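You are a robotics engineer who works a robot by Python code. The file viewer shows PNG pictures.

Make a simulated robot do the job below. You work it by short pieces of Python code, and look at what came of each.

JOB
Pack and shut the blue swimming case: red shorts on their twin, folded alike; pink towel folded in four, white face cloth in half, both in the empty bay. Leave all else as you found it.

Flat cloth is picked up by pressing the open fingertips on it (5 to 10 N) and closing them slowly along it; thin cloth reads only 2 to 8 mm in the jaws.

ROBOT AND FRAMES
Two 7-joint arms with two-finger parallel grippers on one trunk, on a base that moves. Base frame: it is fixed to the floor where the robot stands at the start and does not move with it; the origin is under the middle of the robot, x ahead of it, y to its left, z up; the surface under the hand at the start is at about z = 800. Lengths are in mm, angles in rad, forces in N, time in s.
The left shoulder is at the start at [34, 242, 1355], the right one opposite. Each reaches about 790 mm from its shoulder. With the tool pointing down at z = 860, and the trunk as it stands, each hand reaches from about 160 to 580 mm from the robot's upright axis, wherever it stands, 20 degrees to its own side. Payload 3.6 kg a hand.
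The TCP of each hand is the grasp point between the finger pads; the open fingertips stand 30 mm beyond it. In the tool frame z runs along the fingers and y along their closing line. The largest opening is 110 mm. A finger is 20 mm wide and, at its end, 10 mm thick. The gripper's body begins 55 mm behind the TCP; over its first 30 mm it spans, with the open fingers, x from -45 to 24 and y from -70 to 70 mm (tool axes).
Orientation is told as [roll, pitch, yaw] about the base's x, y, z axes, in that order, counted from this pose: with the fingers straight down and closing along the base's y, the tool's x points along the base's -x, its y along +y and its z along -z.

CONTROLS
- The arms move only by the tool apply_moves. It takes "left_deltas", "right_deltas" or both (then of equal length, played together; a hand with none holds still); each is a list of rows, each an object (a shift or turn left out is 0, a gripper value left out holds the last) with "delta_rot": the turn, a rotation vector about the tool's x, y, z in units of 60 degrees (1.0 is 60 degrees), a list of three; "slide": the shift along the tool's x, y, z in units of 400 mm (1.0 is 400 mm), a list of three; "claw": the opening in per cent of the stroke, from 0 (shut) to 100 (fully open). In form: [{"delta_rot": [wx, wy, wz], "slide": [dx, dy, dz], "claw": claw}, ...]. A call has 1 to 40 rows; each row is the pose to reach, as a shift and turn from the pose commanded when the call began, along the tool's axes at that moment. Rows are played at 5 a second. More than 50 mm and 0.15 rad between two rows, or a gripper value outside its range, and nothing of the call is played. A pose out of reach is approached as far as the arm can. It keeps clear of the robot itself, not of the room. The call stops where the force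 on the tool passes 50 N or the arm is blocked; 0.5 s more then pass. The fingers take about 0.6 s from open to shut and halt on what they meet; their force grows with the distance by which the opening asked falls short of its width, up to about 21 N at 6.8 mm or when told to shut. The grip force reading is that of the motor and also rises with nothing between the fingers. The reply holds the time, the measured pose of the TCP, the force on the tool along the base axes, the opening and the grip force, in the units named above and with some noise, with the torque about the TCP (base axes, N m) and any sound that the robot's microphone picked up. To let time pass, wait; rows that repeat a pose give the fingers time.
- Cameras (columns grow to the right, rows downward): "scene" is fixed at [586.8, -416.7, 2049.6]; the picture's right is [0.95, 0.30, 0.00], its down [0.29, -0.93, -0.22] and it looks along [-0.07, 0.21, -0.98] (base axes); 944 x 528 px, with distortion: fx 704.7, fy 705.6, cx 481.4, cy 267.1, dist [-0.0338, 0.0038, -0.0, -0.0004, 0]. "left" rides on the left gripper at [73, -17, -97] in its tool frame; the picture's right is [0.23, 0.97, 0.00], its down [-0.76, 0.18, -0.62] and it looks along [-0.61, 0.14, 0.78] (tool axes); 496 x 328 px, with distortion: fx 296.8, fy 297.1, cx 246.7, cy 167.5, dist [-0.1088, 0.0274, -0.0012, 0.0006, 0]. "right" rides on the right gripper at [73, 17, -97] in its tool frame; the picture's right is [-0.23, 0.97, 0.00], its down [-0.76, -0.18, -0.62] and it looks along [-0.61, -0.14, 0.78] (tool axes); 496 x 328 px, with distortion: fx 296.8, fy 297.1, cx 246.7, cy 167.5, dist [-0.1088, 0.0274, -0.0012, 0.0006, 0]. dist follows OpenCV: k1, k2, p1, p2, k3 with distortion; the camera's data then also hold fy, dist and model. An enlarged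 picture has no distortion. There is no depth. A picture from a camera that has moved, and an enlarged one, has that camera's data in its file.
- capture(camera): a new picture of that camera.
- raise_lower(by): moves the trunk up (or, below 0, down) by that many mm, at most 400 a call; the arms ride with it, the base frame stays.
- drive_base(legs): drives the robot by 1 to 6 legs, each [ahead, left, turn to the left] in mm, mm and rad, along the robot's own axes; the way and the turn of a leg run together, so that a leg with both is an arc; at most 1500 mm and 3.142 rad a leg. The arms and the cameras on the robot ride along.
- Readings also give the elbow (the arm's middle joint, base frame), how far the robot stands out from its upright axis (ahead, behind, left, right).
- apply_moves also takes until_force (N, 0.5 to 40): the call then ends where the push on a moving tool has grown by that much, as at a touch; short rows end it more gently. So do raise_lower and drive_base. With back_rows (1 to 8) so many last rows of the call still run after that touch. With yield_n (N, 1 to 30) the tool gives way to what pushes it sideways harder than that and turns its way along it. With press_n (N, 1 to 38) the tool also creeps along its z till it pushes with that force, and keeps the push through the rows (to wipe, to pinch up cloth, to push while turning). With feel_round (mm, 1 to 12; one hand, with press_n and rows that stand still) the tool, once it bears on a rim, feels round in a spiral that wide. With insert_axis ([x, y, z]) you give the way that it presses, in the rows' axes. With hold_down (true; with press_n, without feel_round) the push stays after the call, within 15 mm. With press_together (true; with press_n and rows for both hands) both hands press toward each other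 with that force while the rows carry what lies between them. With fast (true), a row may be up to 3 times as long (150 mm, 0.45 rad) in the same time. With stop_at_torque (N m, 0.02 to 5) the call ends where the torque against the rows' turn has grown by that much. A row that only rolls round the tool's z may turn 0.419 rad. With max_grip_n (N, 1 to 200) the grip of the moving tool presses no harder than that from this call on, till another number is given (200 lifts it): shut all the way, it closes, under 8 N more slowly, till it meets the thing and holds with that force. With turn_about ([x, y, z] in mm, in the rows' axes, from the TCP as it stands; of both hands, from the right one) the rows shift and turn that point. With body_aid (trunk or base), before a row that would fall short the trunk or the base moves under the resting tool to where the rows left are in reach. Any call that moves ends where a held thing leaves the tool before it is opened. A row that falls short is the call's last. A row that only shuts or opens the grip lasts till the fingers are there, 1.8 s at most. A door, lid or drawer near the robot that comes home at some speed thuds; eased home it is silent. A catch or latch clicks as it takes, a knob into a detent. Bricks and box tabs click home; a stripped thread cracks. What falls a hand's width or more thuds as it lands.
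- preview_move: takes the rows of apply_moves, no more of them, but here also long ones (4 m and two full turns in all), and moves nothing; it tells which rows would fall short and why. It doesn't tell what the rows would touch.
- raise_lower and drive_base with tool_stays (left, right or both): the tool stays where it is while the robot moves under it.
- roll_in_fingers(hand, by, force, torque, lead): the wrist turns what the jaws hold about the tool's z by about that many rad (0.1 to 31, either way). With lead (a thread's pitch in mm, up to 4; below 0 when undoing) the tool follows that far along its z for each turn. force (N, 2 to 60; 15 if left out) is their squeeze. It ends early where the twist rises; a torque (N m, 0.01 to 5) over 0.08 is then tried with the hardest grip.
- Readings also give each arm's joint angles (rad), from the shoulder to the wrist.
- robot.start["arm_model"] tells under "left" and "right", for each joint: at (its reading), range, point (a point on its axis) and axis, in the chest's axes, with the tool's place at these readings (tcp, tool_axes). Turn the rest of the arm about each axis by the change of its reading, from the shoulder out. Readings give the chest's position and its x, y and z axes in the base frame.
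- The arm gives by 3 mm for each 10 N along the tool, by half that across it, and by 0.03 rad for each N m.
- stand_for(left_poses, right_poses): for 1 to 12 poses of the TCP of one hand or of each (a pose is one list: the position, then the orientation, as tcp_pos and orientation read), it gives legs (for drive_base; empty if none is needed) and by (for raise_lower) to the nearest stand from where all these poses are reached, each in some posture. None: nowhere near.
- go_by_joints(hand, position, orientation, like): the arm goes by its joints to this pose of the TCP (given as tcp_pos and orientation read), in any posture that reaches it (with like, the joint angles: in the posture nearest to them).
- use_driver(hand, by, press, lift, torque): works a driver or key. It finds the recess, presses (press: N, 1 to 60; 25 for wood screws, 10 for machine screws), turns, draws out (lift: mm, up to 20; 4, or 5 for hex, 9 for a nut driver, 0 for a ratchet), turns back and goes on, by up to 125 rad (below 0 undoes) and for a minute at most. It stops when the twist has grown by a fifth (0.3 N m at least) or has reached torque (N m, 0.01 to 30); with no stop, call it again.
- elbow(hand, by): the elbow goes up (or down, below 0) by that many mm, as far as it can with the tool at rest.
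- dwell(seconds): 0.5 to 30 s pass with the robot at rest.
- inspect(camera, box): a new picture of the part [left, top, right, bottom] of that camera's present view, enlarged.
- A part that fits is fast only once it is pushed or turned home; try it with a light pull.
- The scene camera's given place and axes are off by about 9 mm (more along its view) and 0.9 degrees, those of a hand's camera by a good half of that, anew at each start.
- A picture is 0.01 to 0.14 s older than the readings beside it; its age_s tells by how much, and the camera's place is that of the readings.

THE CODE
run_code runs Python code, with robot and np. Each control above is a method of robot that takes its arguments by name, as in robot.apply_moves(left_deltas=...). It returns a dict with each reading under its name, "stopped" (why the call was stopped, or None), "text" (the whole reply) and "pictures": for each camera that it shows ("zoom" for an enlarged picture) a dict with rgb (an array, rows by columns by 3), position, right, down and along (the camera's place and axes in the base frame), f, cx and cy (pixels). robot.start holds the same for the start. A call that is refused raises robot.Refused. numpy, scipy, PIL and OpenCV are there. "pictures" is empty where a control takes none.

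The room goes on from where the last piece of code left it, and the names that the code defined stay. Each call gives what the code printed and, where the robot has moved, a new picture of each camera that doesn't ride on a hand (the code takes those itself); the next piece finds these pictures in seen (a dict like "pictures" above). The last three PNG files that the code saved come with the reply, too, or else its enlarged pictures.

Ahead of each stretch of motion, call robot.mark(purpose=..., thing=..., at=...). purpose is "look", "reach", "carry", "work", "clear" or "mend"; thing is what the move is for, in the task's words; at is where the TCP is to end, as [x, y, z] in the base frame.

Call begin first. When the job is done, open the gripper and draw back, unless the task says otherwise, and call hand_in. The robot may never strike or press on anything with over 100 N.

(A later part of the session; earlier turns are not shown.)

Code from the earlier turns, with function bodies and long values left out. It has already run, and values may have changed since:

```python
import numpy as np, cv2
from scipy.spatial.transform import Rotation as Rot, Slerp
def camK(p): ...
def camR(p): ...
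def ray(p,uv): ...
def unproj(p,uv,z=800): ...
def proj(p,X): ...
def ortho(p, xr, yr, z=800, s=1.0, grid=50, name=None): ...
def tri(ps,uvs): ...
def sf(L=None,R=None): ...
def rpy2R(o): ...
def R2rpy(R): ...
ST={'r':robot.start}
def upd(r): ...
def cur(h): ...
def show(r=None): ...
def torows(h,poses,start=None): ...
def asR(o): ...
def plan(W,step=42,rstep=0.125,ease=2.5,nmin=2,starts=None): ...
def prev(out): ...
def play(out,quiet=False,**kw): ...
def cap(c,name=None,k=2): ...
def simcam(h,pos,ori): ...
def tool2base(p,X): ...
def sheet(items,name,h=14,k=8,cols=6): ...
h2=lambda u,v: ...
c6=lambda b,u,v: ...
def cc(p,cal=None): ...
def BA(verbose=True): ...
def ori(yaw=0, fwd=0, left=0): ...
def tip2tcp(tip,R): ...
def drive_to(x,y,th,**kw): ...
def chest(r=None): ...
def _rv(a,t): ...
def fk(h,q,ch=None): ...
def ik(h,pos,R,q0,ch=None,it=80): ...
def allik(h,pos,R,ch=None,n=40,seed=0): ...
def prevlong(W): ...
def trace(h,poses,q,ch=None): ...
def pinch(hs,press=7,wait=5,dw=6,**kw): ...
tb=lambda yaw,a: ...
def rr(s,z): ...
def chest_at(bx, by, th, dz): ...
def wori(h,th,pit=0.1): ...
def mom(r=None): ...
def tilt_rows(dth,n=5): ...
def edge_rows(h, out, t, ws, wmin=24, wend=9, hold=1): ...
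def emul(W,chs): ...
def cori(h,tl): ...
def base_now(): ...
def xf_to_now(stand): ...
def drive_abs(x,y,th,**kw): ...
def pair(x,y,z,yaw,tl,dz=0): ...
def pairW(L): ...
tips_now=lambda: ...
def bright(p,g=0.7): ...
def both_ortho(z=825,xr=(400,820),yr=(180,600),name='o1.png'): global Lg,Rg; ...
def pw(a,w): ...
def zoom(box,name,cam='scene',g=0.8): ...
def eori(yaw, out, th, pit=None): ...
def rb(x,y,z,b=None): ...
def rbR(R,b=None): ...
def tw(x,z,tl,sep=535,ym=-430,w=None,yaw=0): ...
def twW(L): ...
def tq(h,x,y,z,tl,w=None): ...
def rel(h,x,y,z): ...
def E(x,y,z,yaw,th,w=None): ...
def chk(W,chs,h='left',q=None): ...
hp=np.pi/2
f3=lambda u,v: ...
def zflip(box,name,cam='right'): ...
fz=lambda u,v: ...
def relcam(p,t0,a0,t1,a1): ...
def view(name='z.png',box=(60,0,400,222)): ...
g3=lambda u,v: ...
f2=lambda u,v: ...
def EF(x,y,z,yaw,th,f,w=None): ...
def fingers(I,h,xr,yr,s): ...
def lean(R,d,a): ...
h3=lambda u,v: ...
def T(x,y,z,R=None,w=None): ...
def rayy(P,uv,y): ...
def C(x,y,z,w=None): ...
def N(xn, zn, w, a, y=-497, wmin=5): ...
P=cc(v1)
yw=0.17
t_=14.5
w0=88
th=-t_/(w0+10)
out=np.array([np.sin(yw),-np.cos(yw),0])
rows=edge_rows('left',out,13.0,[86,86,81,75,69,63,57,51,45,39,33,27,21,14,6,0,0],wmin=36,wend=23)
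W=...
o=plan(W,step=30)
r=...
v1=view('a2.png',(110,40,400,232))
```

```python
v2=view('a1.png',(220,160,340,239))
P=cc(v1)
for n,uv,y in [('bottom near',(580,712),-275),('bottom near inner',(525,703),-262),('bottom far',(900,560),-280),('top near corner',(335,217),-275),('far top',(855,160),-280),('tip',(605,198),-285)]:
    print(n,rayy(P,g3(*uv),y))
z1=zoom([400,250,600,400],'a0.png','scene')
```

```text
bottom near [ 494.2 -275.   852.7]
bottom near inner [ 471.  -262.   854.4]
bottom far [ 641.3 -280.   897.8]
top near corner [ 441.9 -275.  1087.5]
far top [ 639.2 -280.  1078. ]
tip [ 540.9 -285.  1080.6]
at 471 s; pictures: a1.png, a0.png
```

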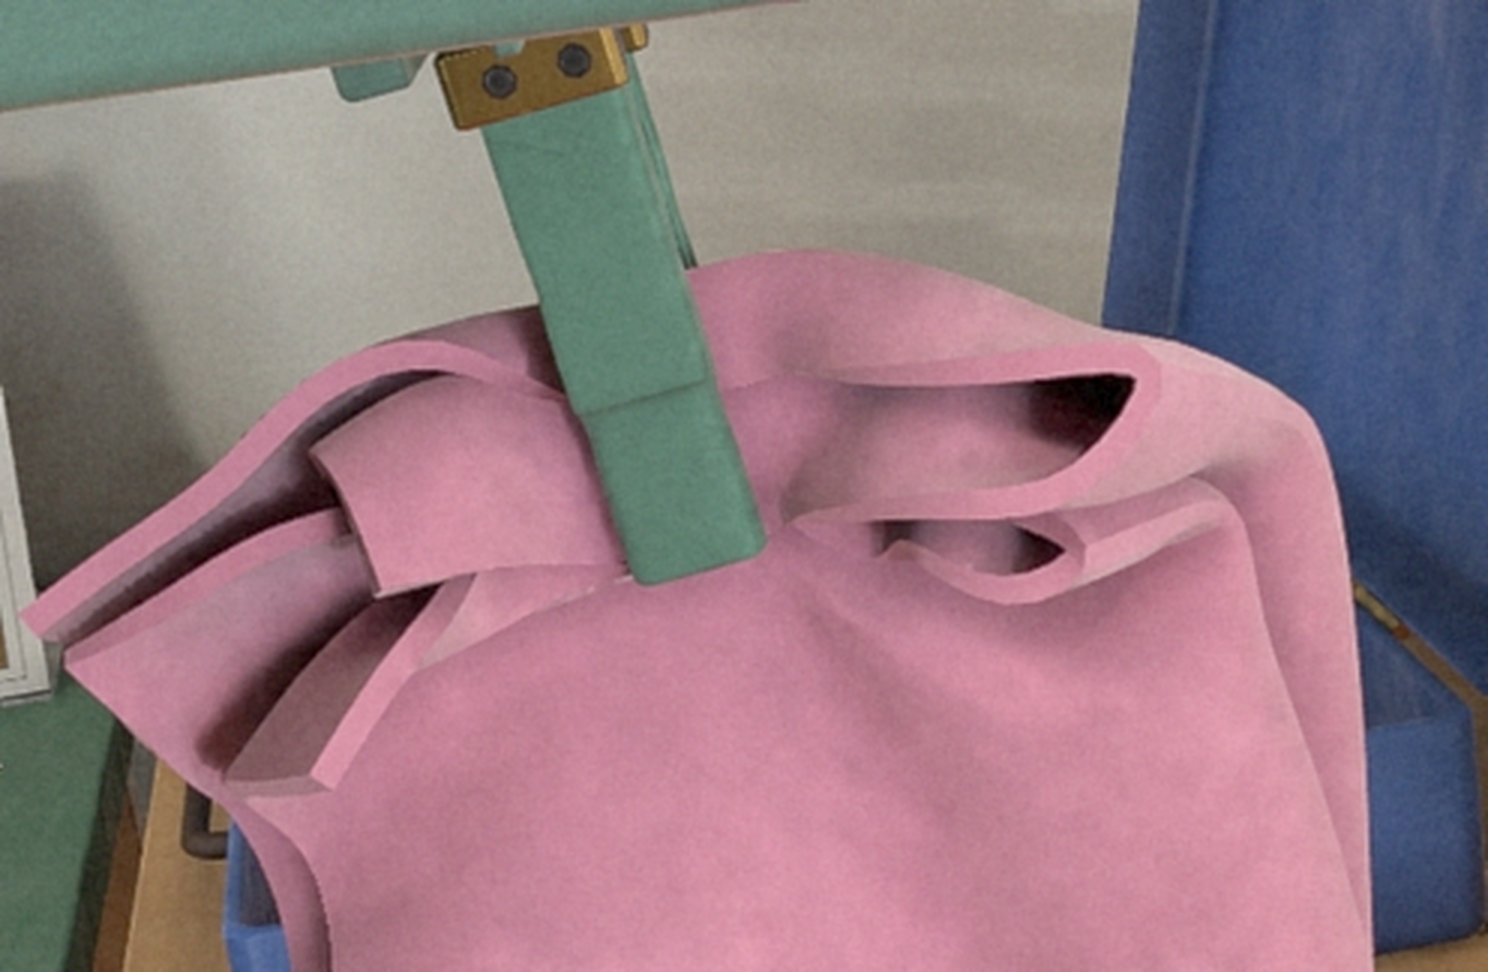

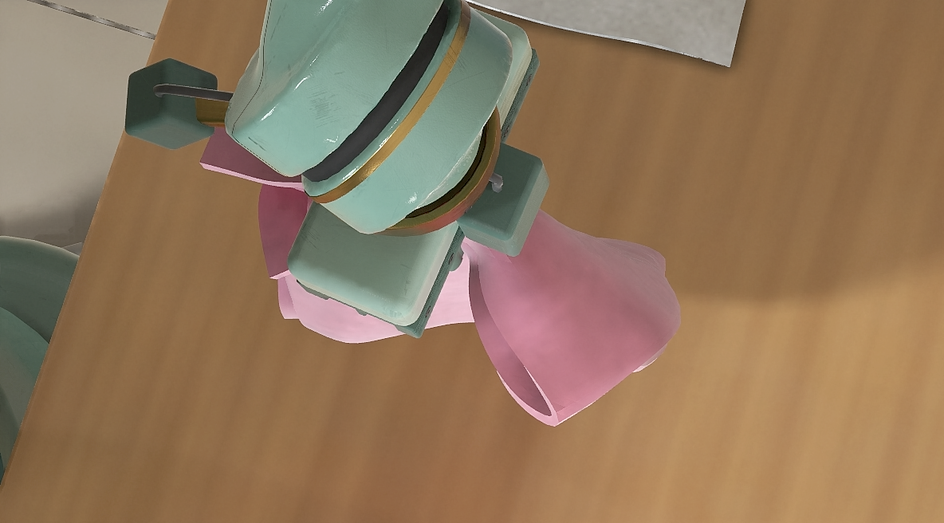

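```python
stand=(210,128,-0.1); X=xf_to_now(stand)
Rb=ori(-hp,0.15,0)
pL,RL=X(tip2tcp([728,654,1130],Rb),Rb)
pR,RR=X([590,250,1200],ori(hp+0.1,0.05,0.55))
print(pL,pR)
p0,R0_=cur('left'); pr0,Rr0=cur('right')
W={'left':[(np.array([575,-180,1150.]),ori(-0.5,0.15,0),None),(np.array([620,-40,1162.]),ori(-1.05,0.15,0),None),(pL,RL,None)],
   'right':[(pr0+(pR-pr0)*s,Slerp([0,1],Rot.from_matrix([Rr0,RR]))(s).as_matrix(),96+9*s) for s in [0.2,0.6,1]]}
o=plan(W,step=45,rstep=0.135); r=prev(o)
```

```text
[ 643.8   94.5 1159.7] [ 552.7 -321.1 1200. ]
13 rows; every row is in reach
at 471 s; pictures: scene
```

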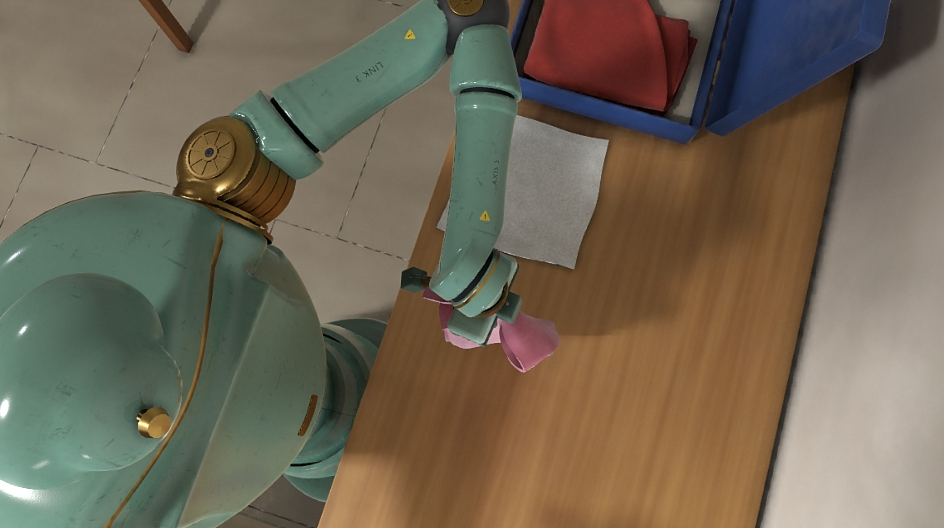

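```python
robot.mark(purpose='carry',thing='pink towel',at=[724,654,1160])
r=play(o)
if not r['stopped'] and ST['r']['left_opening']>11:
    r=drive_abs(*stand)
v1=view('a2.png',(60,0,400,225))
pl=cap('left','a3.png',2)
print(tips_now())
```

```text
t 474.3 stopped: None base [191.7, -479.9, 0.001] chest [213.0, -481.4, 1307.6]
  left [645.4, 93.8, 1160.0] [0.152, 0.003, -1.471] F [0.4, -0.5, -0.7] open 15.3 grip 18.1 elbow [330.0, 57.1, 1316.9] q [1.735, 1.339, -1.566, 1.328, 2.138, -1.85, -0.899]
  right [554.2, -320.5, 1200.9] [-0.119, -0.539, 1.803] F [-0.3, 0.0, 0.1] open 105.0 grip 0.0 elbow [546.0, -704.0, 1304.8] q [1.609, 0.031, -1.368, 1.676, 1.946, -1.45, 0.295]
  > left joints allow a turn about the tool's z of: [2.094, -4.014]
  > right joints allow a turn about the tool's z of: [3.491, -3.491]
t 479.0 stopped: None base [216.3, 128.2, -0.101] chest [236.3, 122.9, 1307.7]
  left [727.2, 649.4, 1159.7] [0.152, 0.002, -1.576] F [0.6, -0.2, -1.0] open 15.3 grip 17.5 elbow [409.9, 646.2, 1316.9] q [1.735, 1.339, -1.566, 1.33, 2.138, -1.848, -0.897]
  right [593.0, 247.1, 1201.0] [-0.119, -0.539, 1.696] F [-0.1, -0.1, -0.2] open 105.0 grip 0.0 elbow [544.0, -132.9, 1305.2] q [1.607, 0.033, -1.368, 1.677, 1.946, -1.45, 0.295]
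base [210.683, 125.519, -0.102]
[array([ 731.7,  649.4, 1130. ]), array([ 594.6,  262.7, 1175.4])]
at 480 s; pictures: scene, a2.png, a3.png
```

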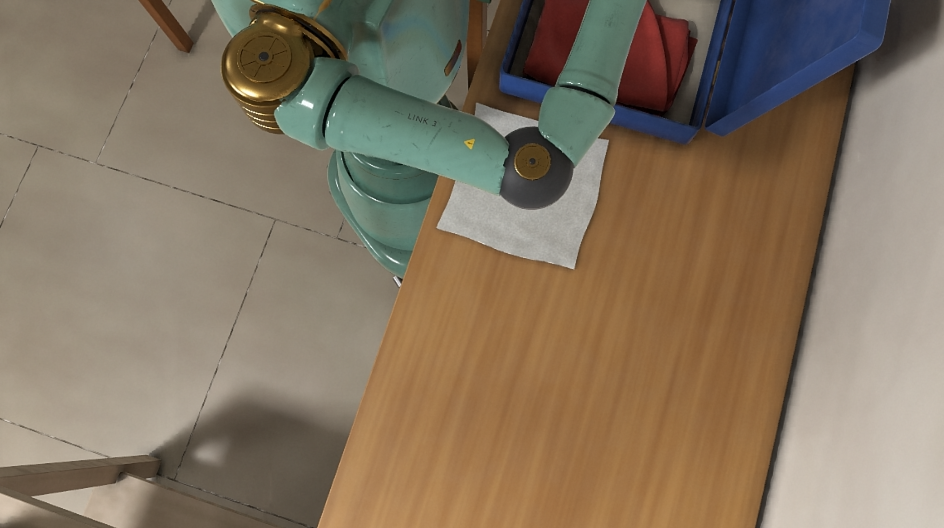

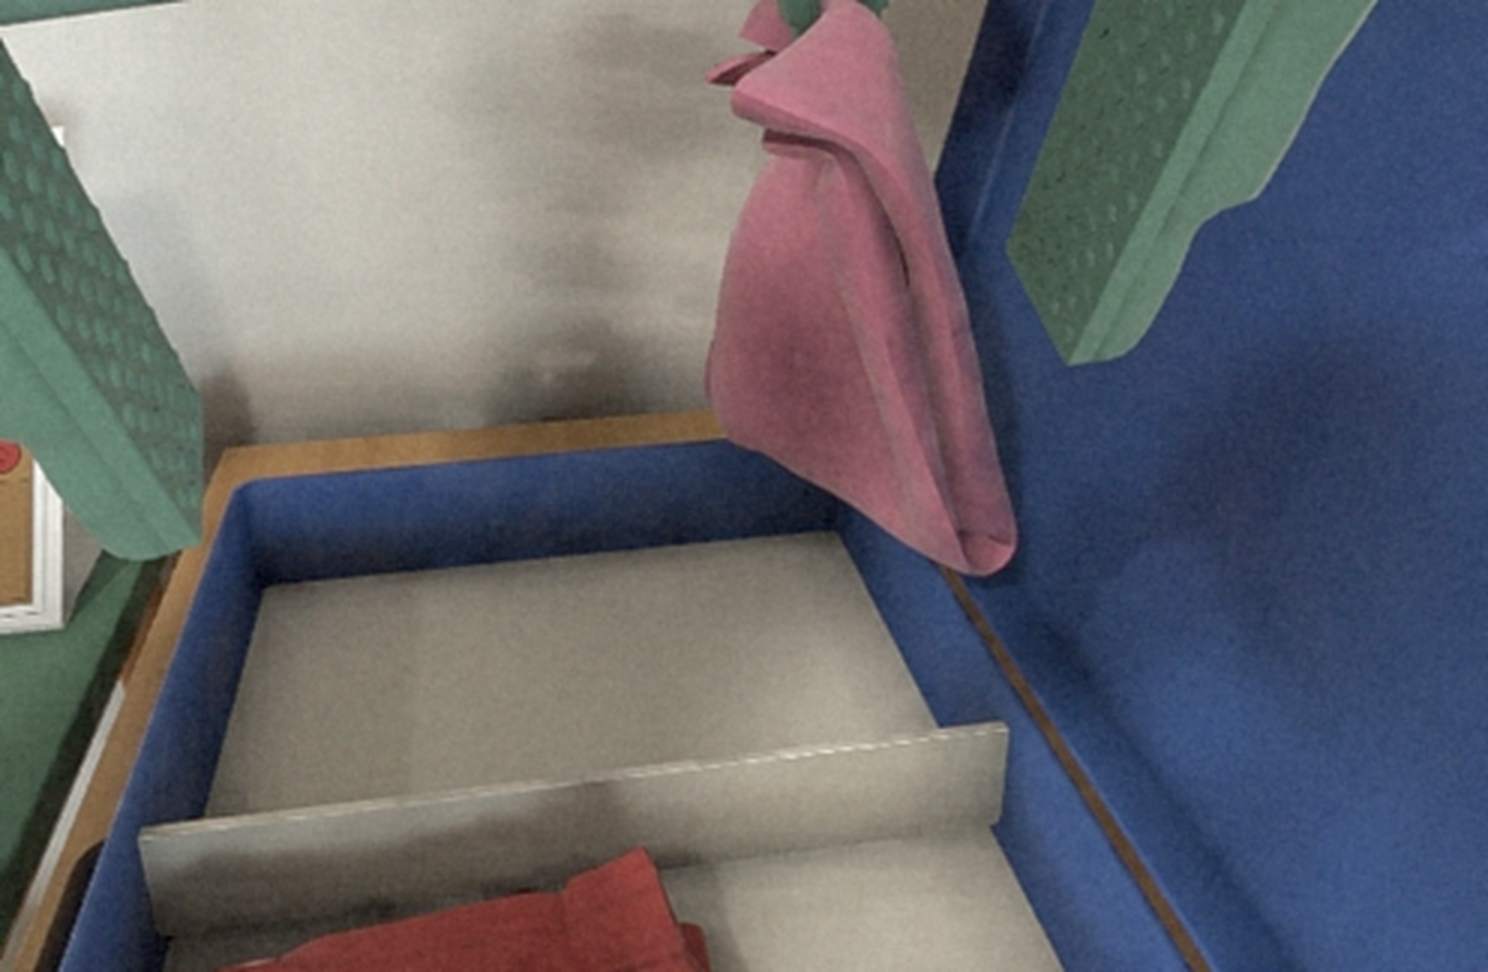

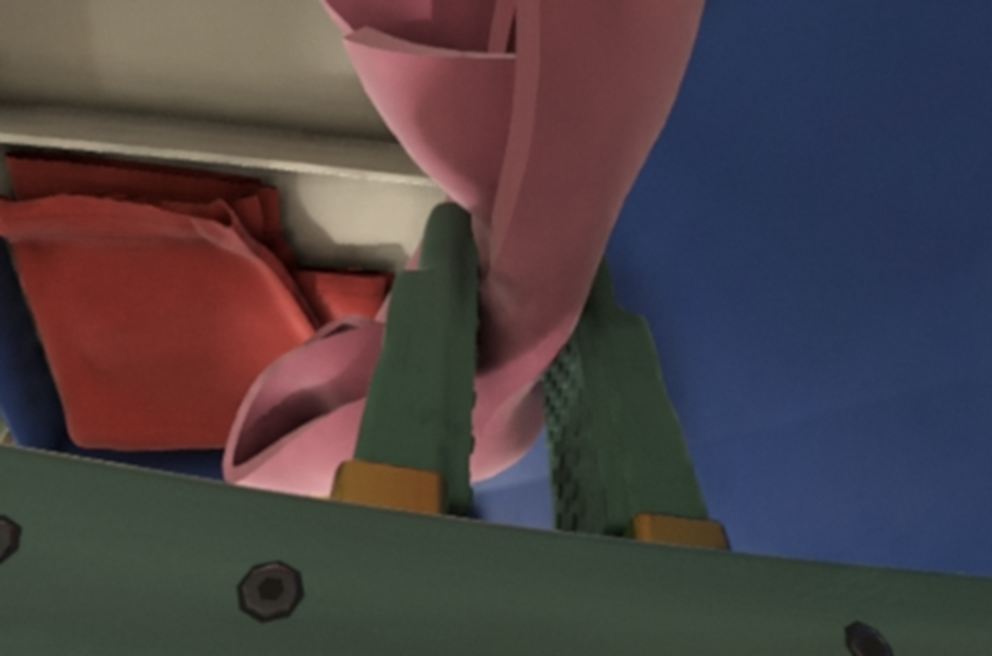

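```python
P=cc(v1)
for n,uv in [('bottom -y',(985,573)),('bottom -y outer',(1017,540)),('bottom +y',(730,440)),('bottom +y out',(706,390))]:
    print(n,[rayy(P,g3(*uv),y).tolist() for y in ([555,575,595] if '-y' in n else [700,725,750])])
for n,uv,z in [('floor far left',(835,532),804),('floor near left',(264,586),804),('div top far',(1005,724),854),('div top near',(140,828),854),('rim near left',(238,487),872)]:
    print(n,unproj(P,[g3(*uv)],z).round(0))
```

```text
bottom -y [[775.4, 555.0, 922.8], [784.6, 575.0, 907.7], [793.8, 595.0, 892.6]]
bottom -y outer [[788.7, 555.0, 938.4], [798.5, 575.0, 924.1], [808.3, 595.0, 909.7]]
bottom +y [[688.5, 700.0, 915.7], [693.2, 725.0, 901.3], [697.9, 750.0, 887.0]]
bottom +y out [[675.3, 700.0, 947.2], [679.4, 725.0, 934.2], [683.6, 750.0, 921.2]]
floor far left [[770. 768. 804.]]
floor near left [[417. 765. 804.]]
div top far [[784. 538. 854.]]
div top near [[414. 533. 854.]]
rim near left [[410. 767. 872.]]
at 480 s; pictures: none, as the robot has not moved
```

```python
def B(x,y,z,yaw,f,w=None,l=0):
    R=ori(yaw,f,l); return (tip2tcp([x,y,z],R),R,w)
W=[B(714,653,1116,-1.92,0.15),B(712,654,1075,-2.02,0.15),B(704,654,1034,-2.02,0.17),B(684,654,1004,-1.98,0.2)]
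o=plan({'left':W},step=20,rstep=0.08); r=prev(o)
robot.mark(purpose='carry',thing='pink towel',at=[505,654,850])
if 'every row' in r['text']:
    r=play(o)
v1=view('a2.png',(60,0,400,225))
print(tips_now())
```

```text
12 rows; every row is in reach
t 483.1 stopped: None base [216.3, 128.0, -0.101] chest [236.1, 122.7, 1307.7]
  left [677.8, 653.8, 1033.3] [0.185, 0.08, -1.974] F [0.4, -0.3, -0.4] open 15.3 grip 17.3 elbow [360.0, 664.0, 1294.9] q [1.41, 1.504, -1.609, 1.541, 1.899, -1.309, -1.463]
  right [592.8, 246.9, 1201.0] [-0.118, -0.541, 1.697] F [-0.5, 0.1, -0.1] open 105.0 grip 0.0 elbow [544.0, -134.1, 1304.9] q [1.607, 0.033, -1.368, 1.677, 1.946, -1.45, 0.295]
  > left joints allow a turn about the tool's z of: [1.396, -4.363]
[array([ 683.8,  653.8, 1003.9]), array([ 594.4,  262.6, 1175.5])]
at 483 s; pictures: scene, a2.png
```

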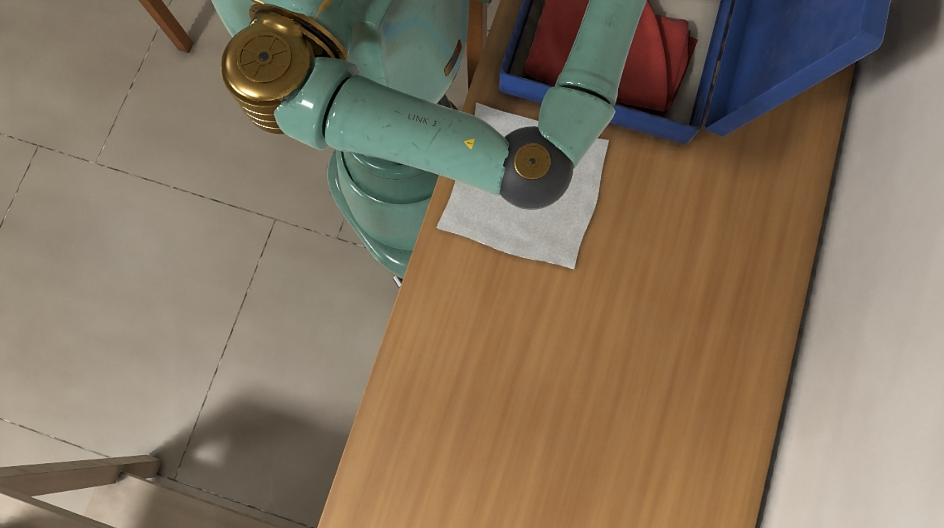

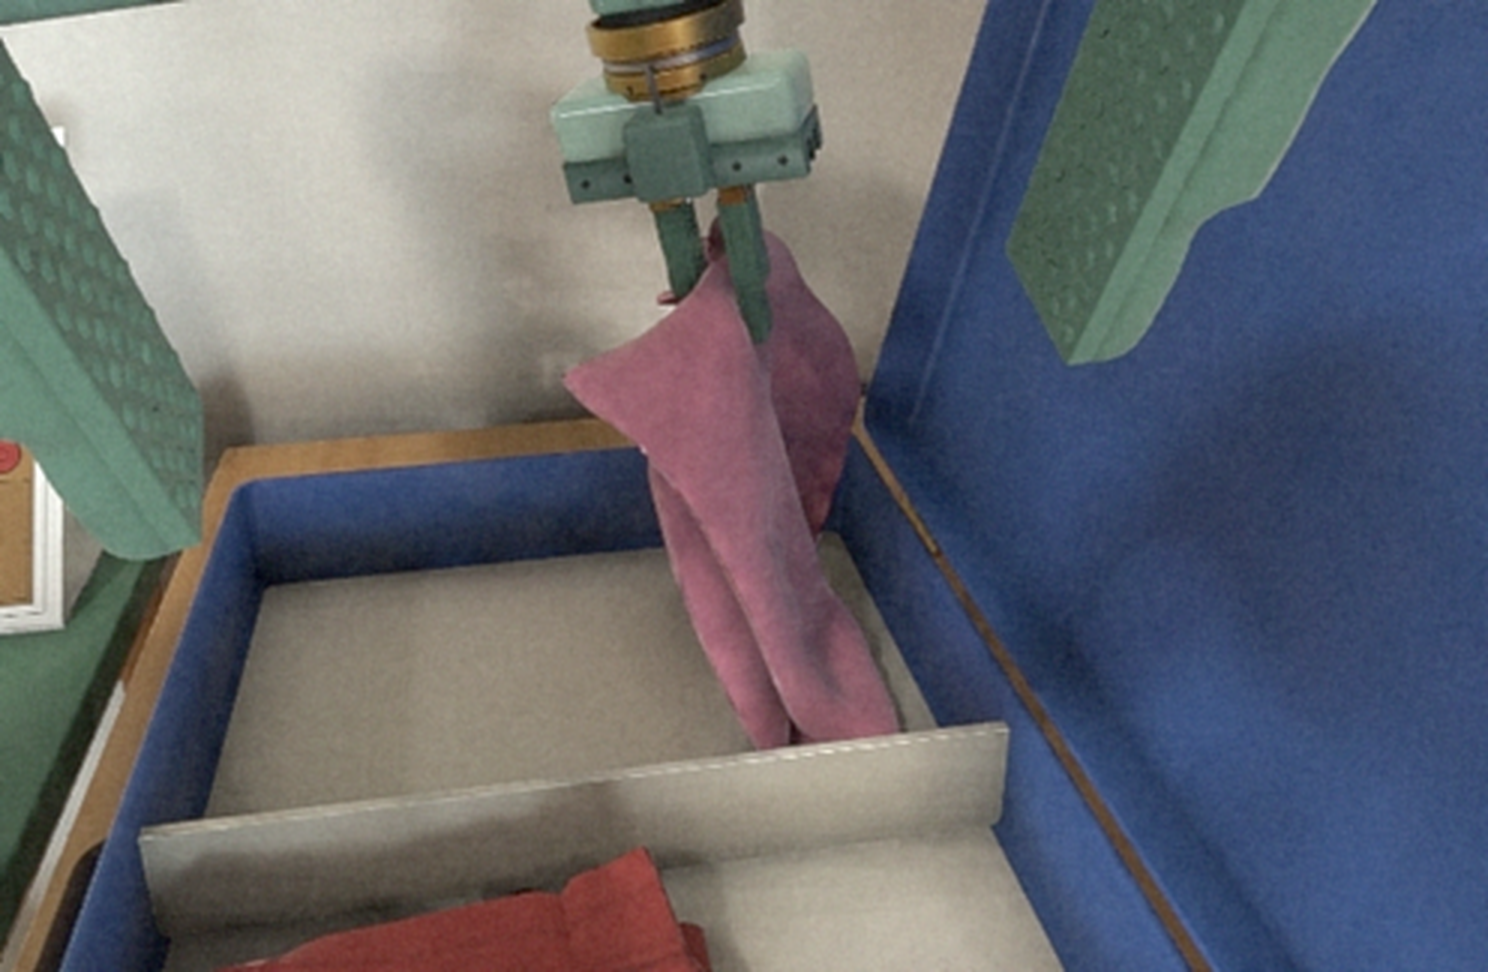

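```python
W=[B(650,654,992,-1.8,0.24),B(612,654,960,-1.64,0.28),B(570,654,912,-hp,0.3)]
o=plan({'left':W},step=18,rstep=0.08); r=prev(o)
if 'every row' in r['text']:
    r=play(o)
v1=view('a2.png',(100,0,400,198))
pl=cap('left','a3.png',2)
print(tips_now())
```

```text
11 rows; every row is in reach
t 486.3 stopped: None base [216.2, 128.0, -0.101] chest [236.5, 122.9, 1306.8]
  left [561.0, 653.9, 940.8] [0.297, 0.001, -1.569] F [0.3, -0.3, -0.2] open 15.1 grip 17.7 elbow [283.1, 674.1, 1307.1] q [1.265, 1.749, -1.899, 1.834, 1.501, -0.702, -1.079]
  right [592.8, 246.8, 1201.0] [-0.118, -0.541, 1.697] F [-0.1, -0.2, -0.1] open 105.0 grip 0.1 elbow [544.0, -134.1, 1304.9] q [1.611, 0.033, -1.367, 1.677, 1.948, -1.452, 0.297]
  > left joints allow a turn about the tool's z of: [1.92, -4.014]
[array([569.8, 653.9, 912.1]), array([ 594.4,  262.5, 1175.5])]
at 487 s; pictures: scene, a2.png, a3.png
```

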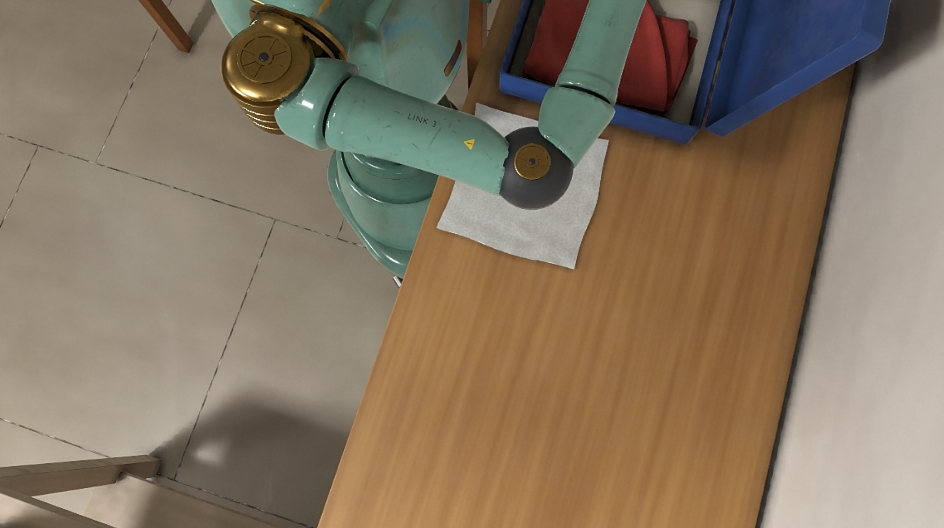

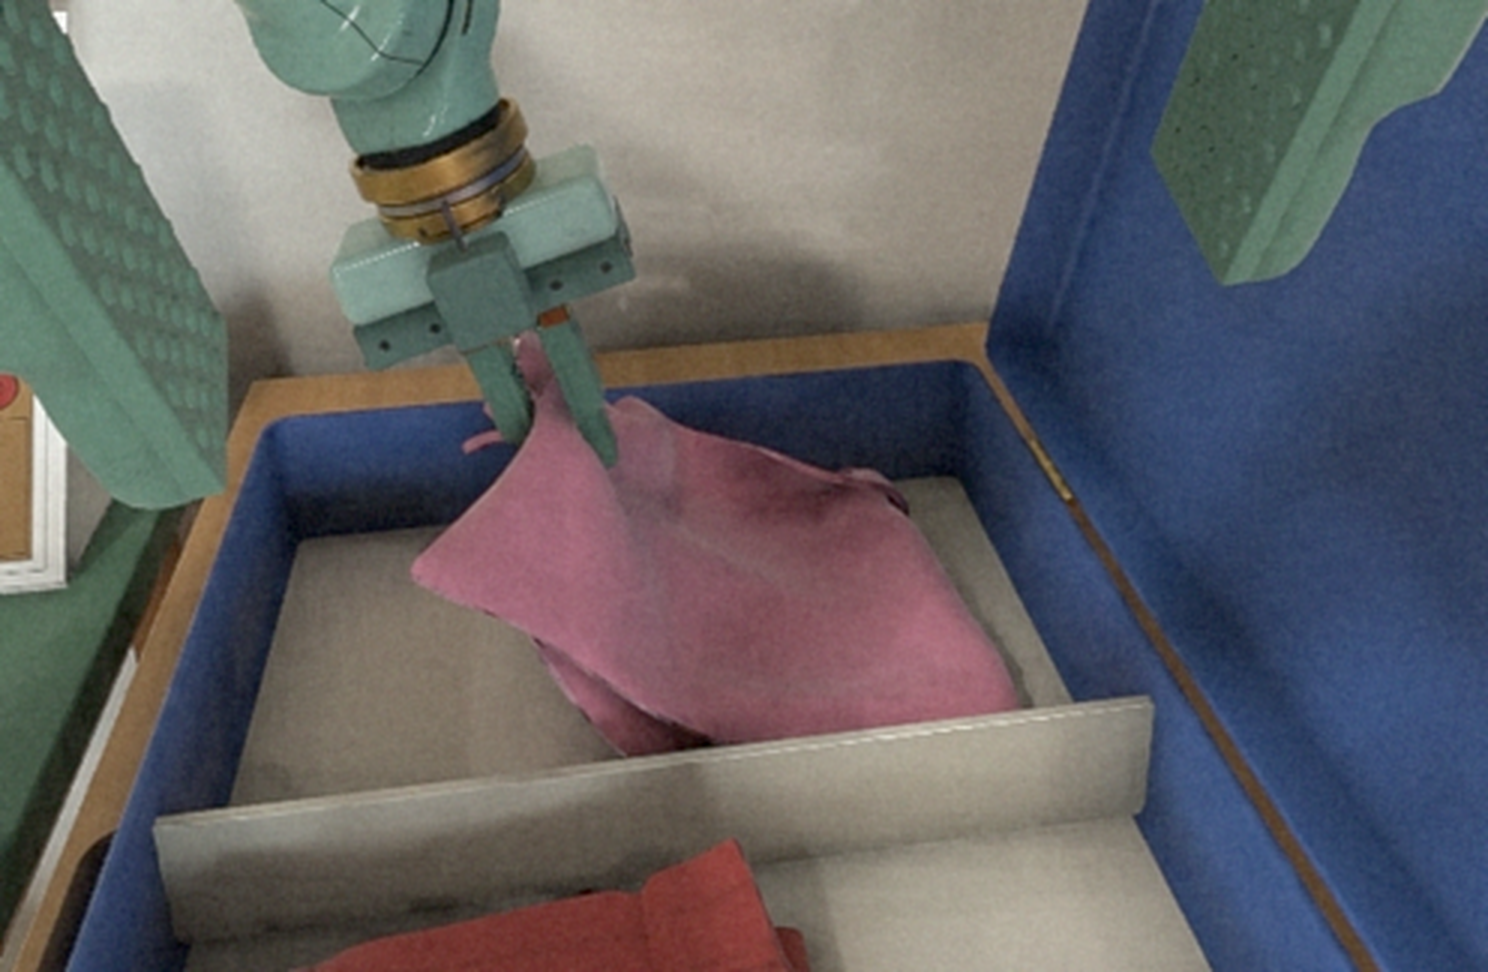

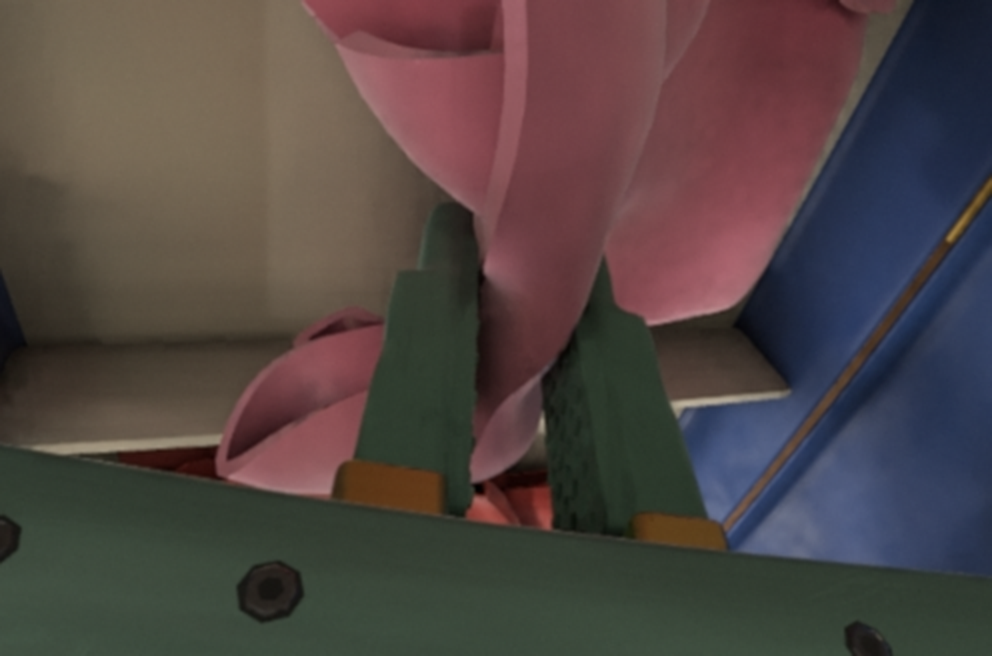

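```python
W=[B(545,654,872,-hp,0.28),B(528,654,838,-hp,0.24),B(521,654,819,-hp,0.2)]
o=plan({'left':W},step=16,rstep=0.08); r=prev(o)
if 'every row' in r['text']:
    r=play(o); mom()
v1=view('a2.png',(140,10,400,182))
pl=cap('left','a3.png',2)
print(tips_now())
```

```text
9 rows; every row is in reach
t 489.0 stopped: None base [216.2, 128.0, -0.101] chest [235.8, 122.1, 1306.8]
  left [515.4, 653.0, 851.7] [0.215, -0.002, -1.569] F [-0.3, -1.3, 8.9] open 15.8 grip 17.8 elbow [323.0, 670.1, 1283.0] q [1.108, 1.585, -2.063, 1.688, 1.33, -0.421, -1.009]
  right [591.9, 246.0, 1201.2] [-0.118, -0.541, 1.699] F [-0.5, 0.1, -0.1] open 105.0 grip 0.0 elbow [544.0, -134.1, 1304.9] q [1.609, 0.033, -1.367, 1.677, 1.948, -1.45, 0.297]
  > left joints allow a turn about the tool's z of: [1.92, -4.014]
   moments [0.04, -0.18, 0.01] [0.0, -0.05, -0.04]
[array([521.8, 653. , 822.4]), array([ 593.4,  261.7, 1175.7])]
at 489 s; pictures: scene, a2.png, a3.png
```

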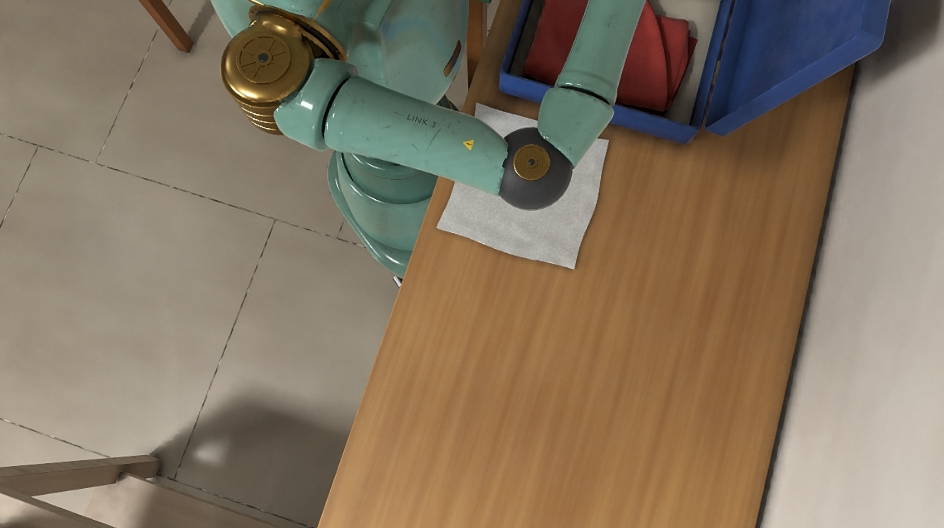

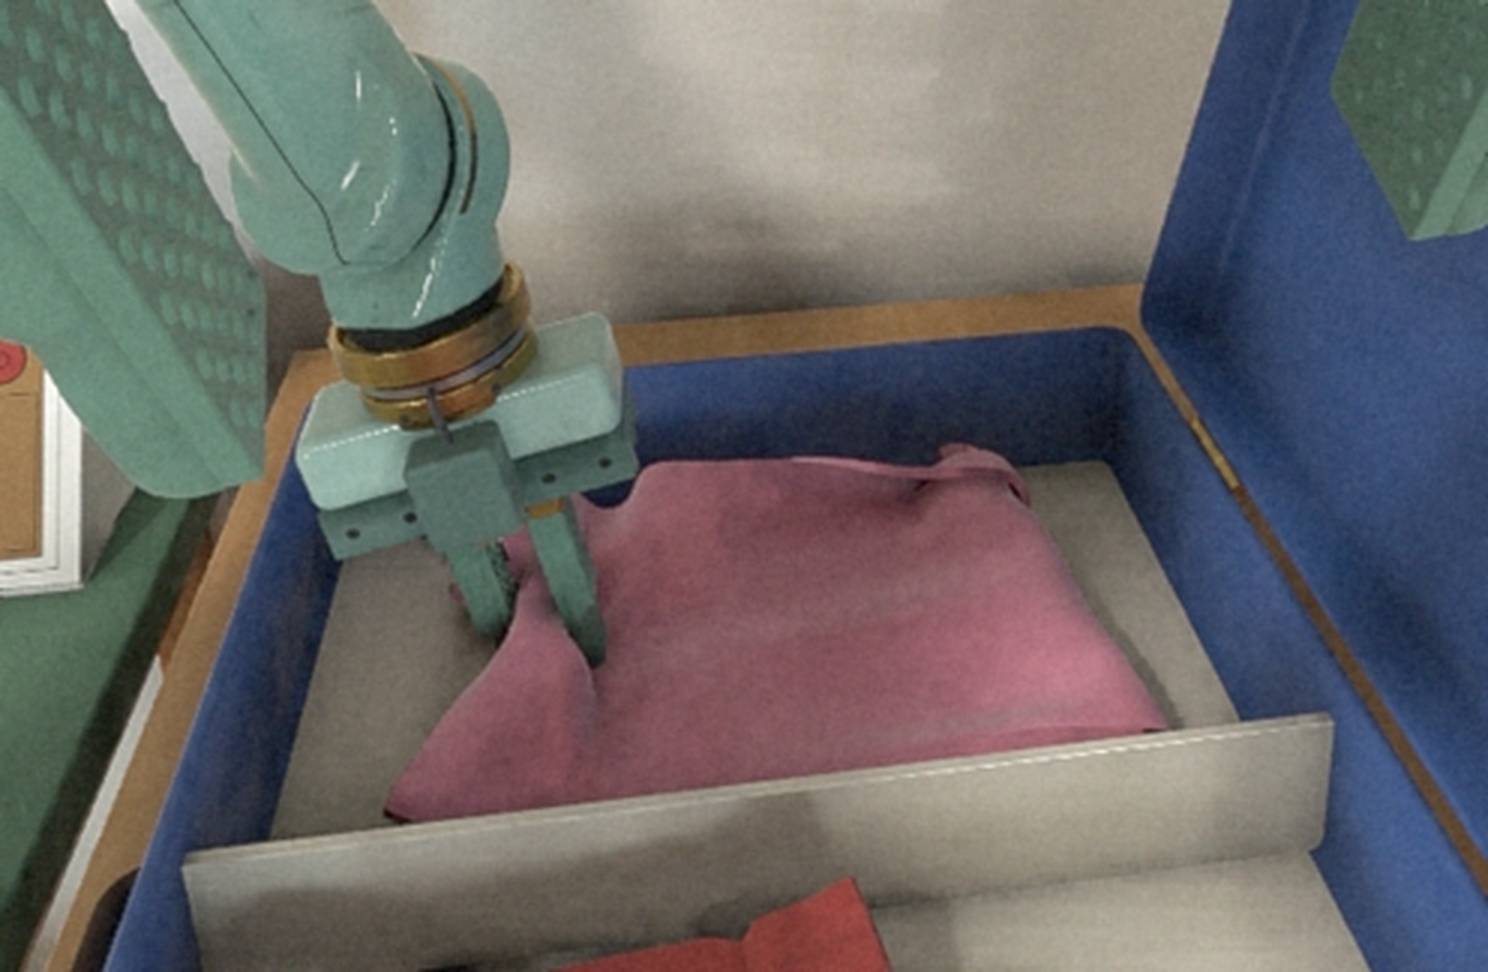

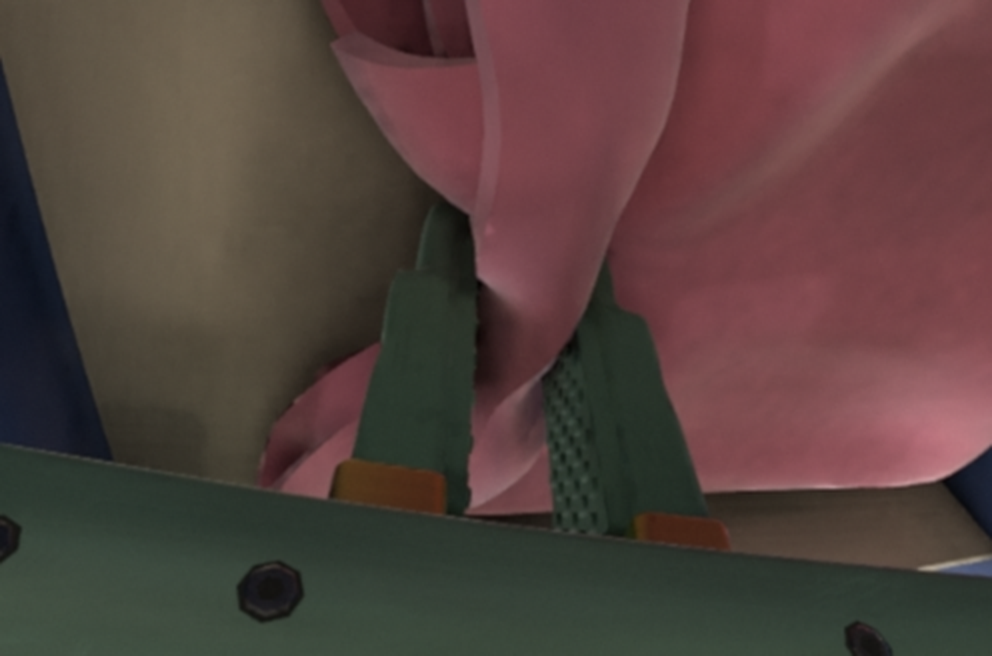

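```python
def NI(xi,zi,w,a,y=653.5,wmin=15):
    # inner (+x) pad face tip at xi,zi ; outer (-x) finger lower by tilt a
    R=ori(-hp,a,0); we=max(w,wmin)
    return (tip2tcp([xi-we/2*np.cos(a),y,zi-we/2*np.sin(a)],R),R,w)
rows=[NI(529.5,823.3,w,min(0.21,11.0/(w+10))) for w in [19,26,33,40,47,54,61,68,75,82]]
robot.mark(purpose='clear',thing='pink towel',at=[float(a) for a in rows[-1][0].round(0)])
r=prev({'left':rows})
if 'every row' in r['text']:
    r=play({'left':rows}); mom()
v1=view('a2.png',(140,10,400,182))
pl=cap('left','a3.png',2)
print(tips_now())
```

```text
10 rows; every row is in reach
t 491.6 stopped: None base [216.3, 128.0, -0.101] chest [236.3, 122.6, 1306.7]
  left [486.2, 654.1, 846.5] [0.11, 0.005, -1.569] F [1.4, 0.0, 3.5] open 82.3 grip 0.5 elbow [319.1, 670.9, 1284.8] q [1.082, 1.599, -2.061, 1.707, 1.408, -0.511, -1.04]
  right [592.4, 246.5, 1201.1] [-0.118, -0.541, 1.697] F [-0.6, 0.1, 0.0] open 105.0 grip 0.0 elbow [544.0, -134.1, 1304.9] q [1.611, 0.033, -1.367, 1.677, 1.948, -1.452, 0.297]
  > left joints allow a turn about the tool's z of: [1.92, -4.014]
   moments [0.09, -0.11, 0.04] [-0.02, -0.06, -0.04]
[array([489.5, 654.3, 816.7]), array([ 594. ,  262.2, 1175.6])]
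at 492 s; pictures: scene, a2.png, a3.png
```

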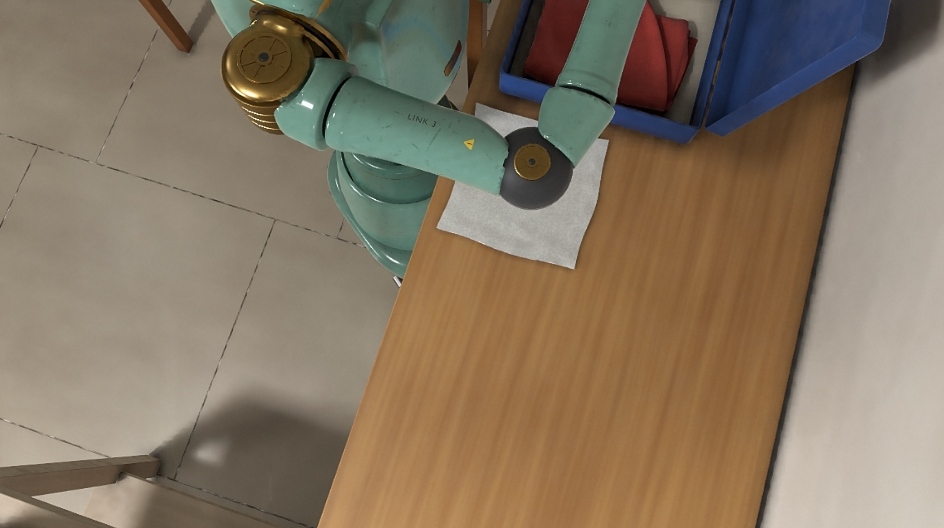

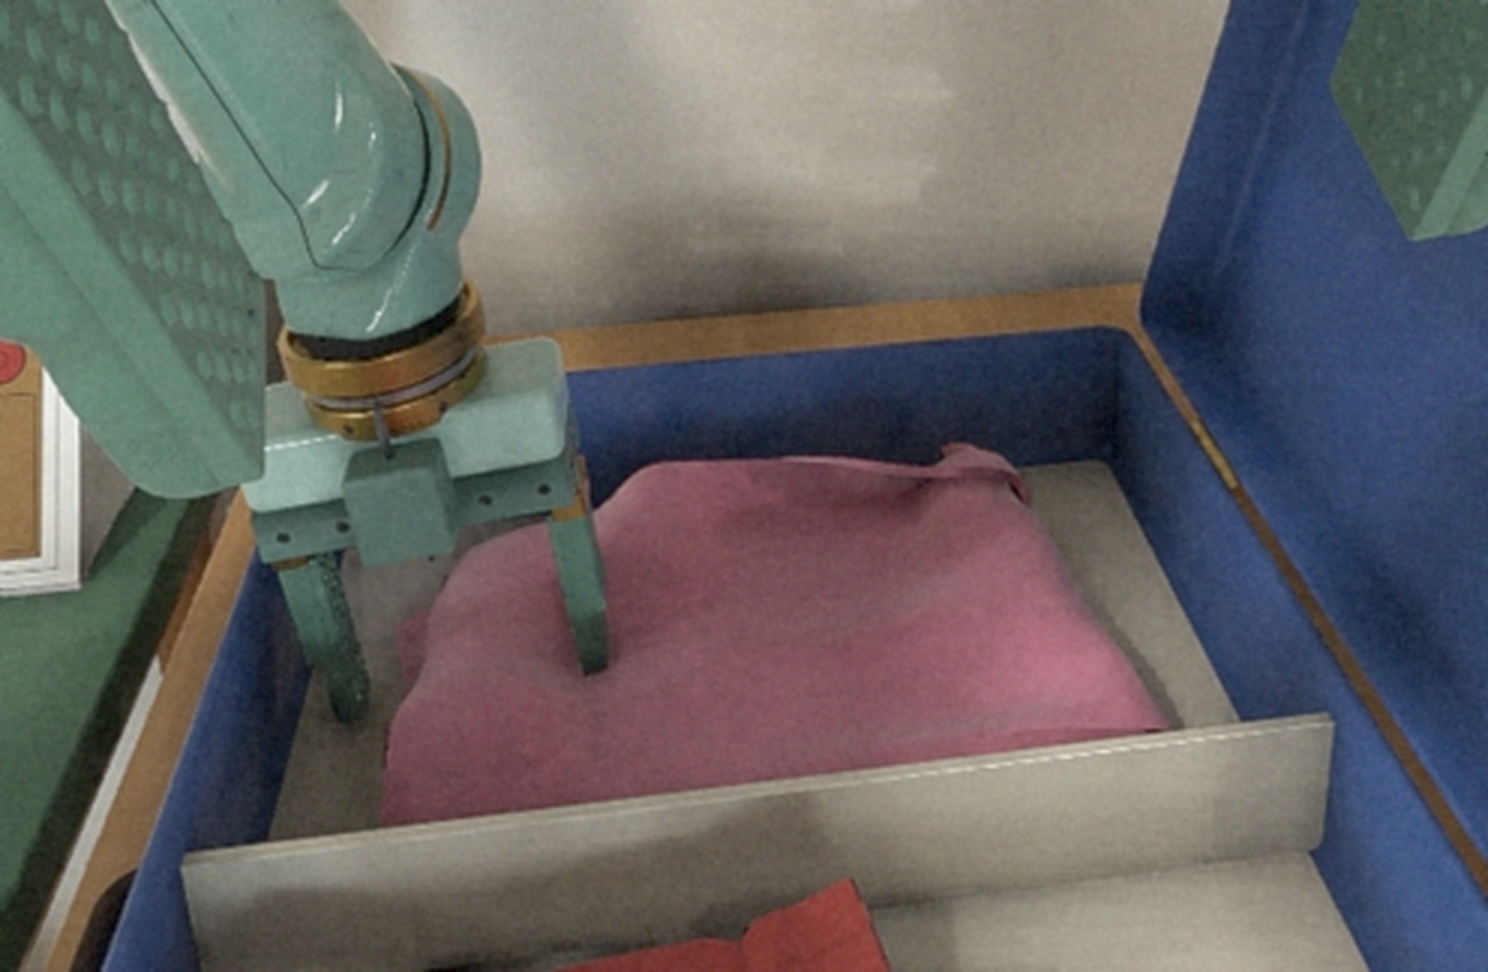

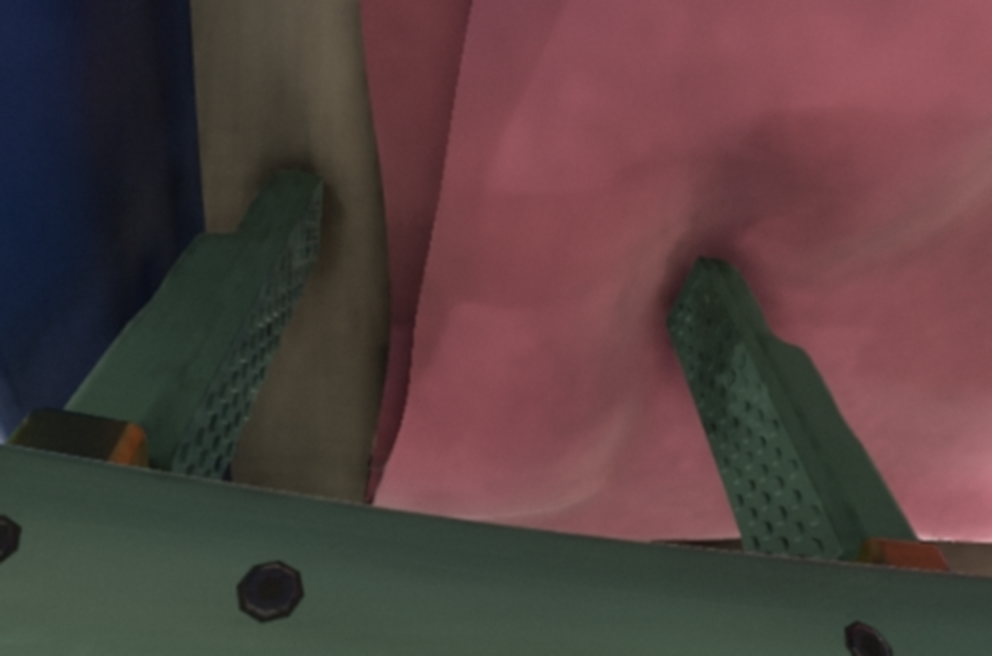

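```python
W=[B(492,654,850,-hp,0.1,84),B(505,680,930,-hp,0.08,90,0.25),B(530,715,1000,-hp,0.05,100,0.5)]
o=plan({'left':W},step=35); r=prev(o)
robot.mark(purpose='clear',thing='pink towel',at=[float(a) for a in W[-1][0].round(0)])
if 'every row' in r['text']:
    r=play(o); mom()
v1=view('a2.png',(140,10,400,182))
pl=cap('left','a3.png',2)
I=ortho(cc(pl),(400,800),(520,800),820,3,50,'a1.png')
print(tips_now())
```

```text
8 rows; every row is in reach
t 494.4 stopped: None base [216.2, 128.0, -0.101] chest [236.2, 122.8, 1307.5]
  left [528.5, 701.7, 1024.3] [0.052, 0.492, -1.559] F [0.4, -0.4, 0.2] open 98.3 grip 0.0 elbow [268.0, 674.0, 1321.2] q [1.257, 1.813, -1.667, 2.039, 1.388, -1.536, -0.586]
  right [592.5, 246.7, 1201.0] [-0.118, -0.541, 1.697] F [-0.5, 0.0, 0.0] open 105.0 grip 0.1 elbow [544.0, -134.1, 1304.9] q [1.607, 0.033, -1.368, 1.677, 1.946, -1.45, 0.295]
  > left joints allow a turn about the tool's z of: [2.443, -3.491]
   moments [0.04, 0.05, 0.04] [0.0, -0.05, -0.03]
[array([529.9, 715.9, 997.9]), array([ 594.1,  262.4, 1175.5])]
at 494 s; pictures: scene, a2.png, a3.png, a1.png
```

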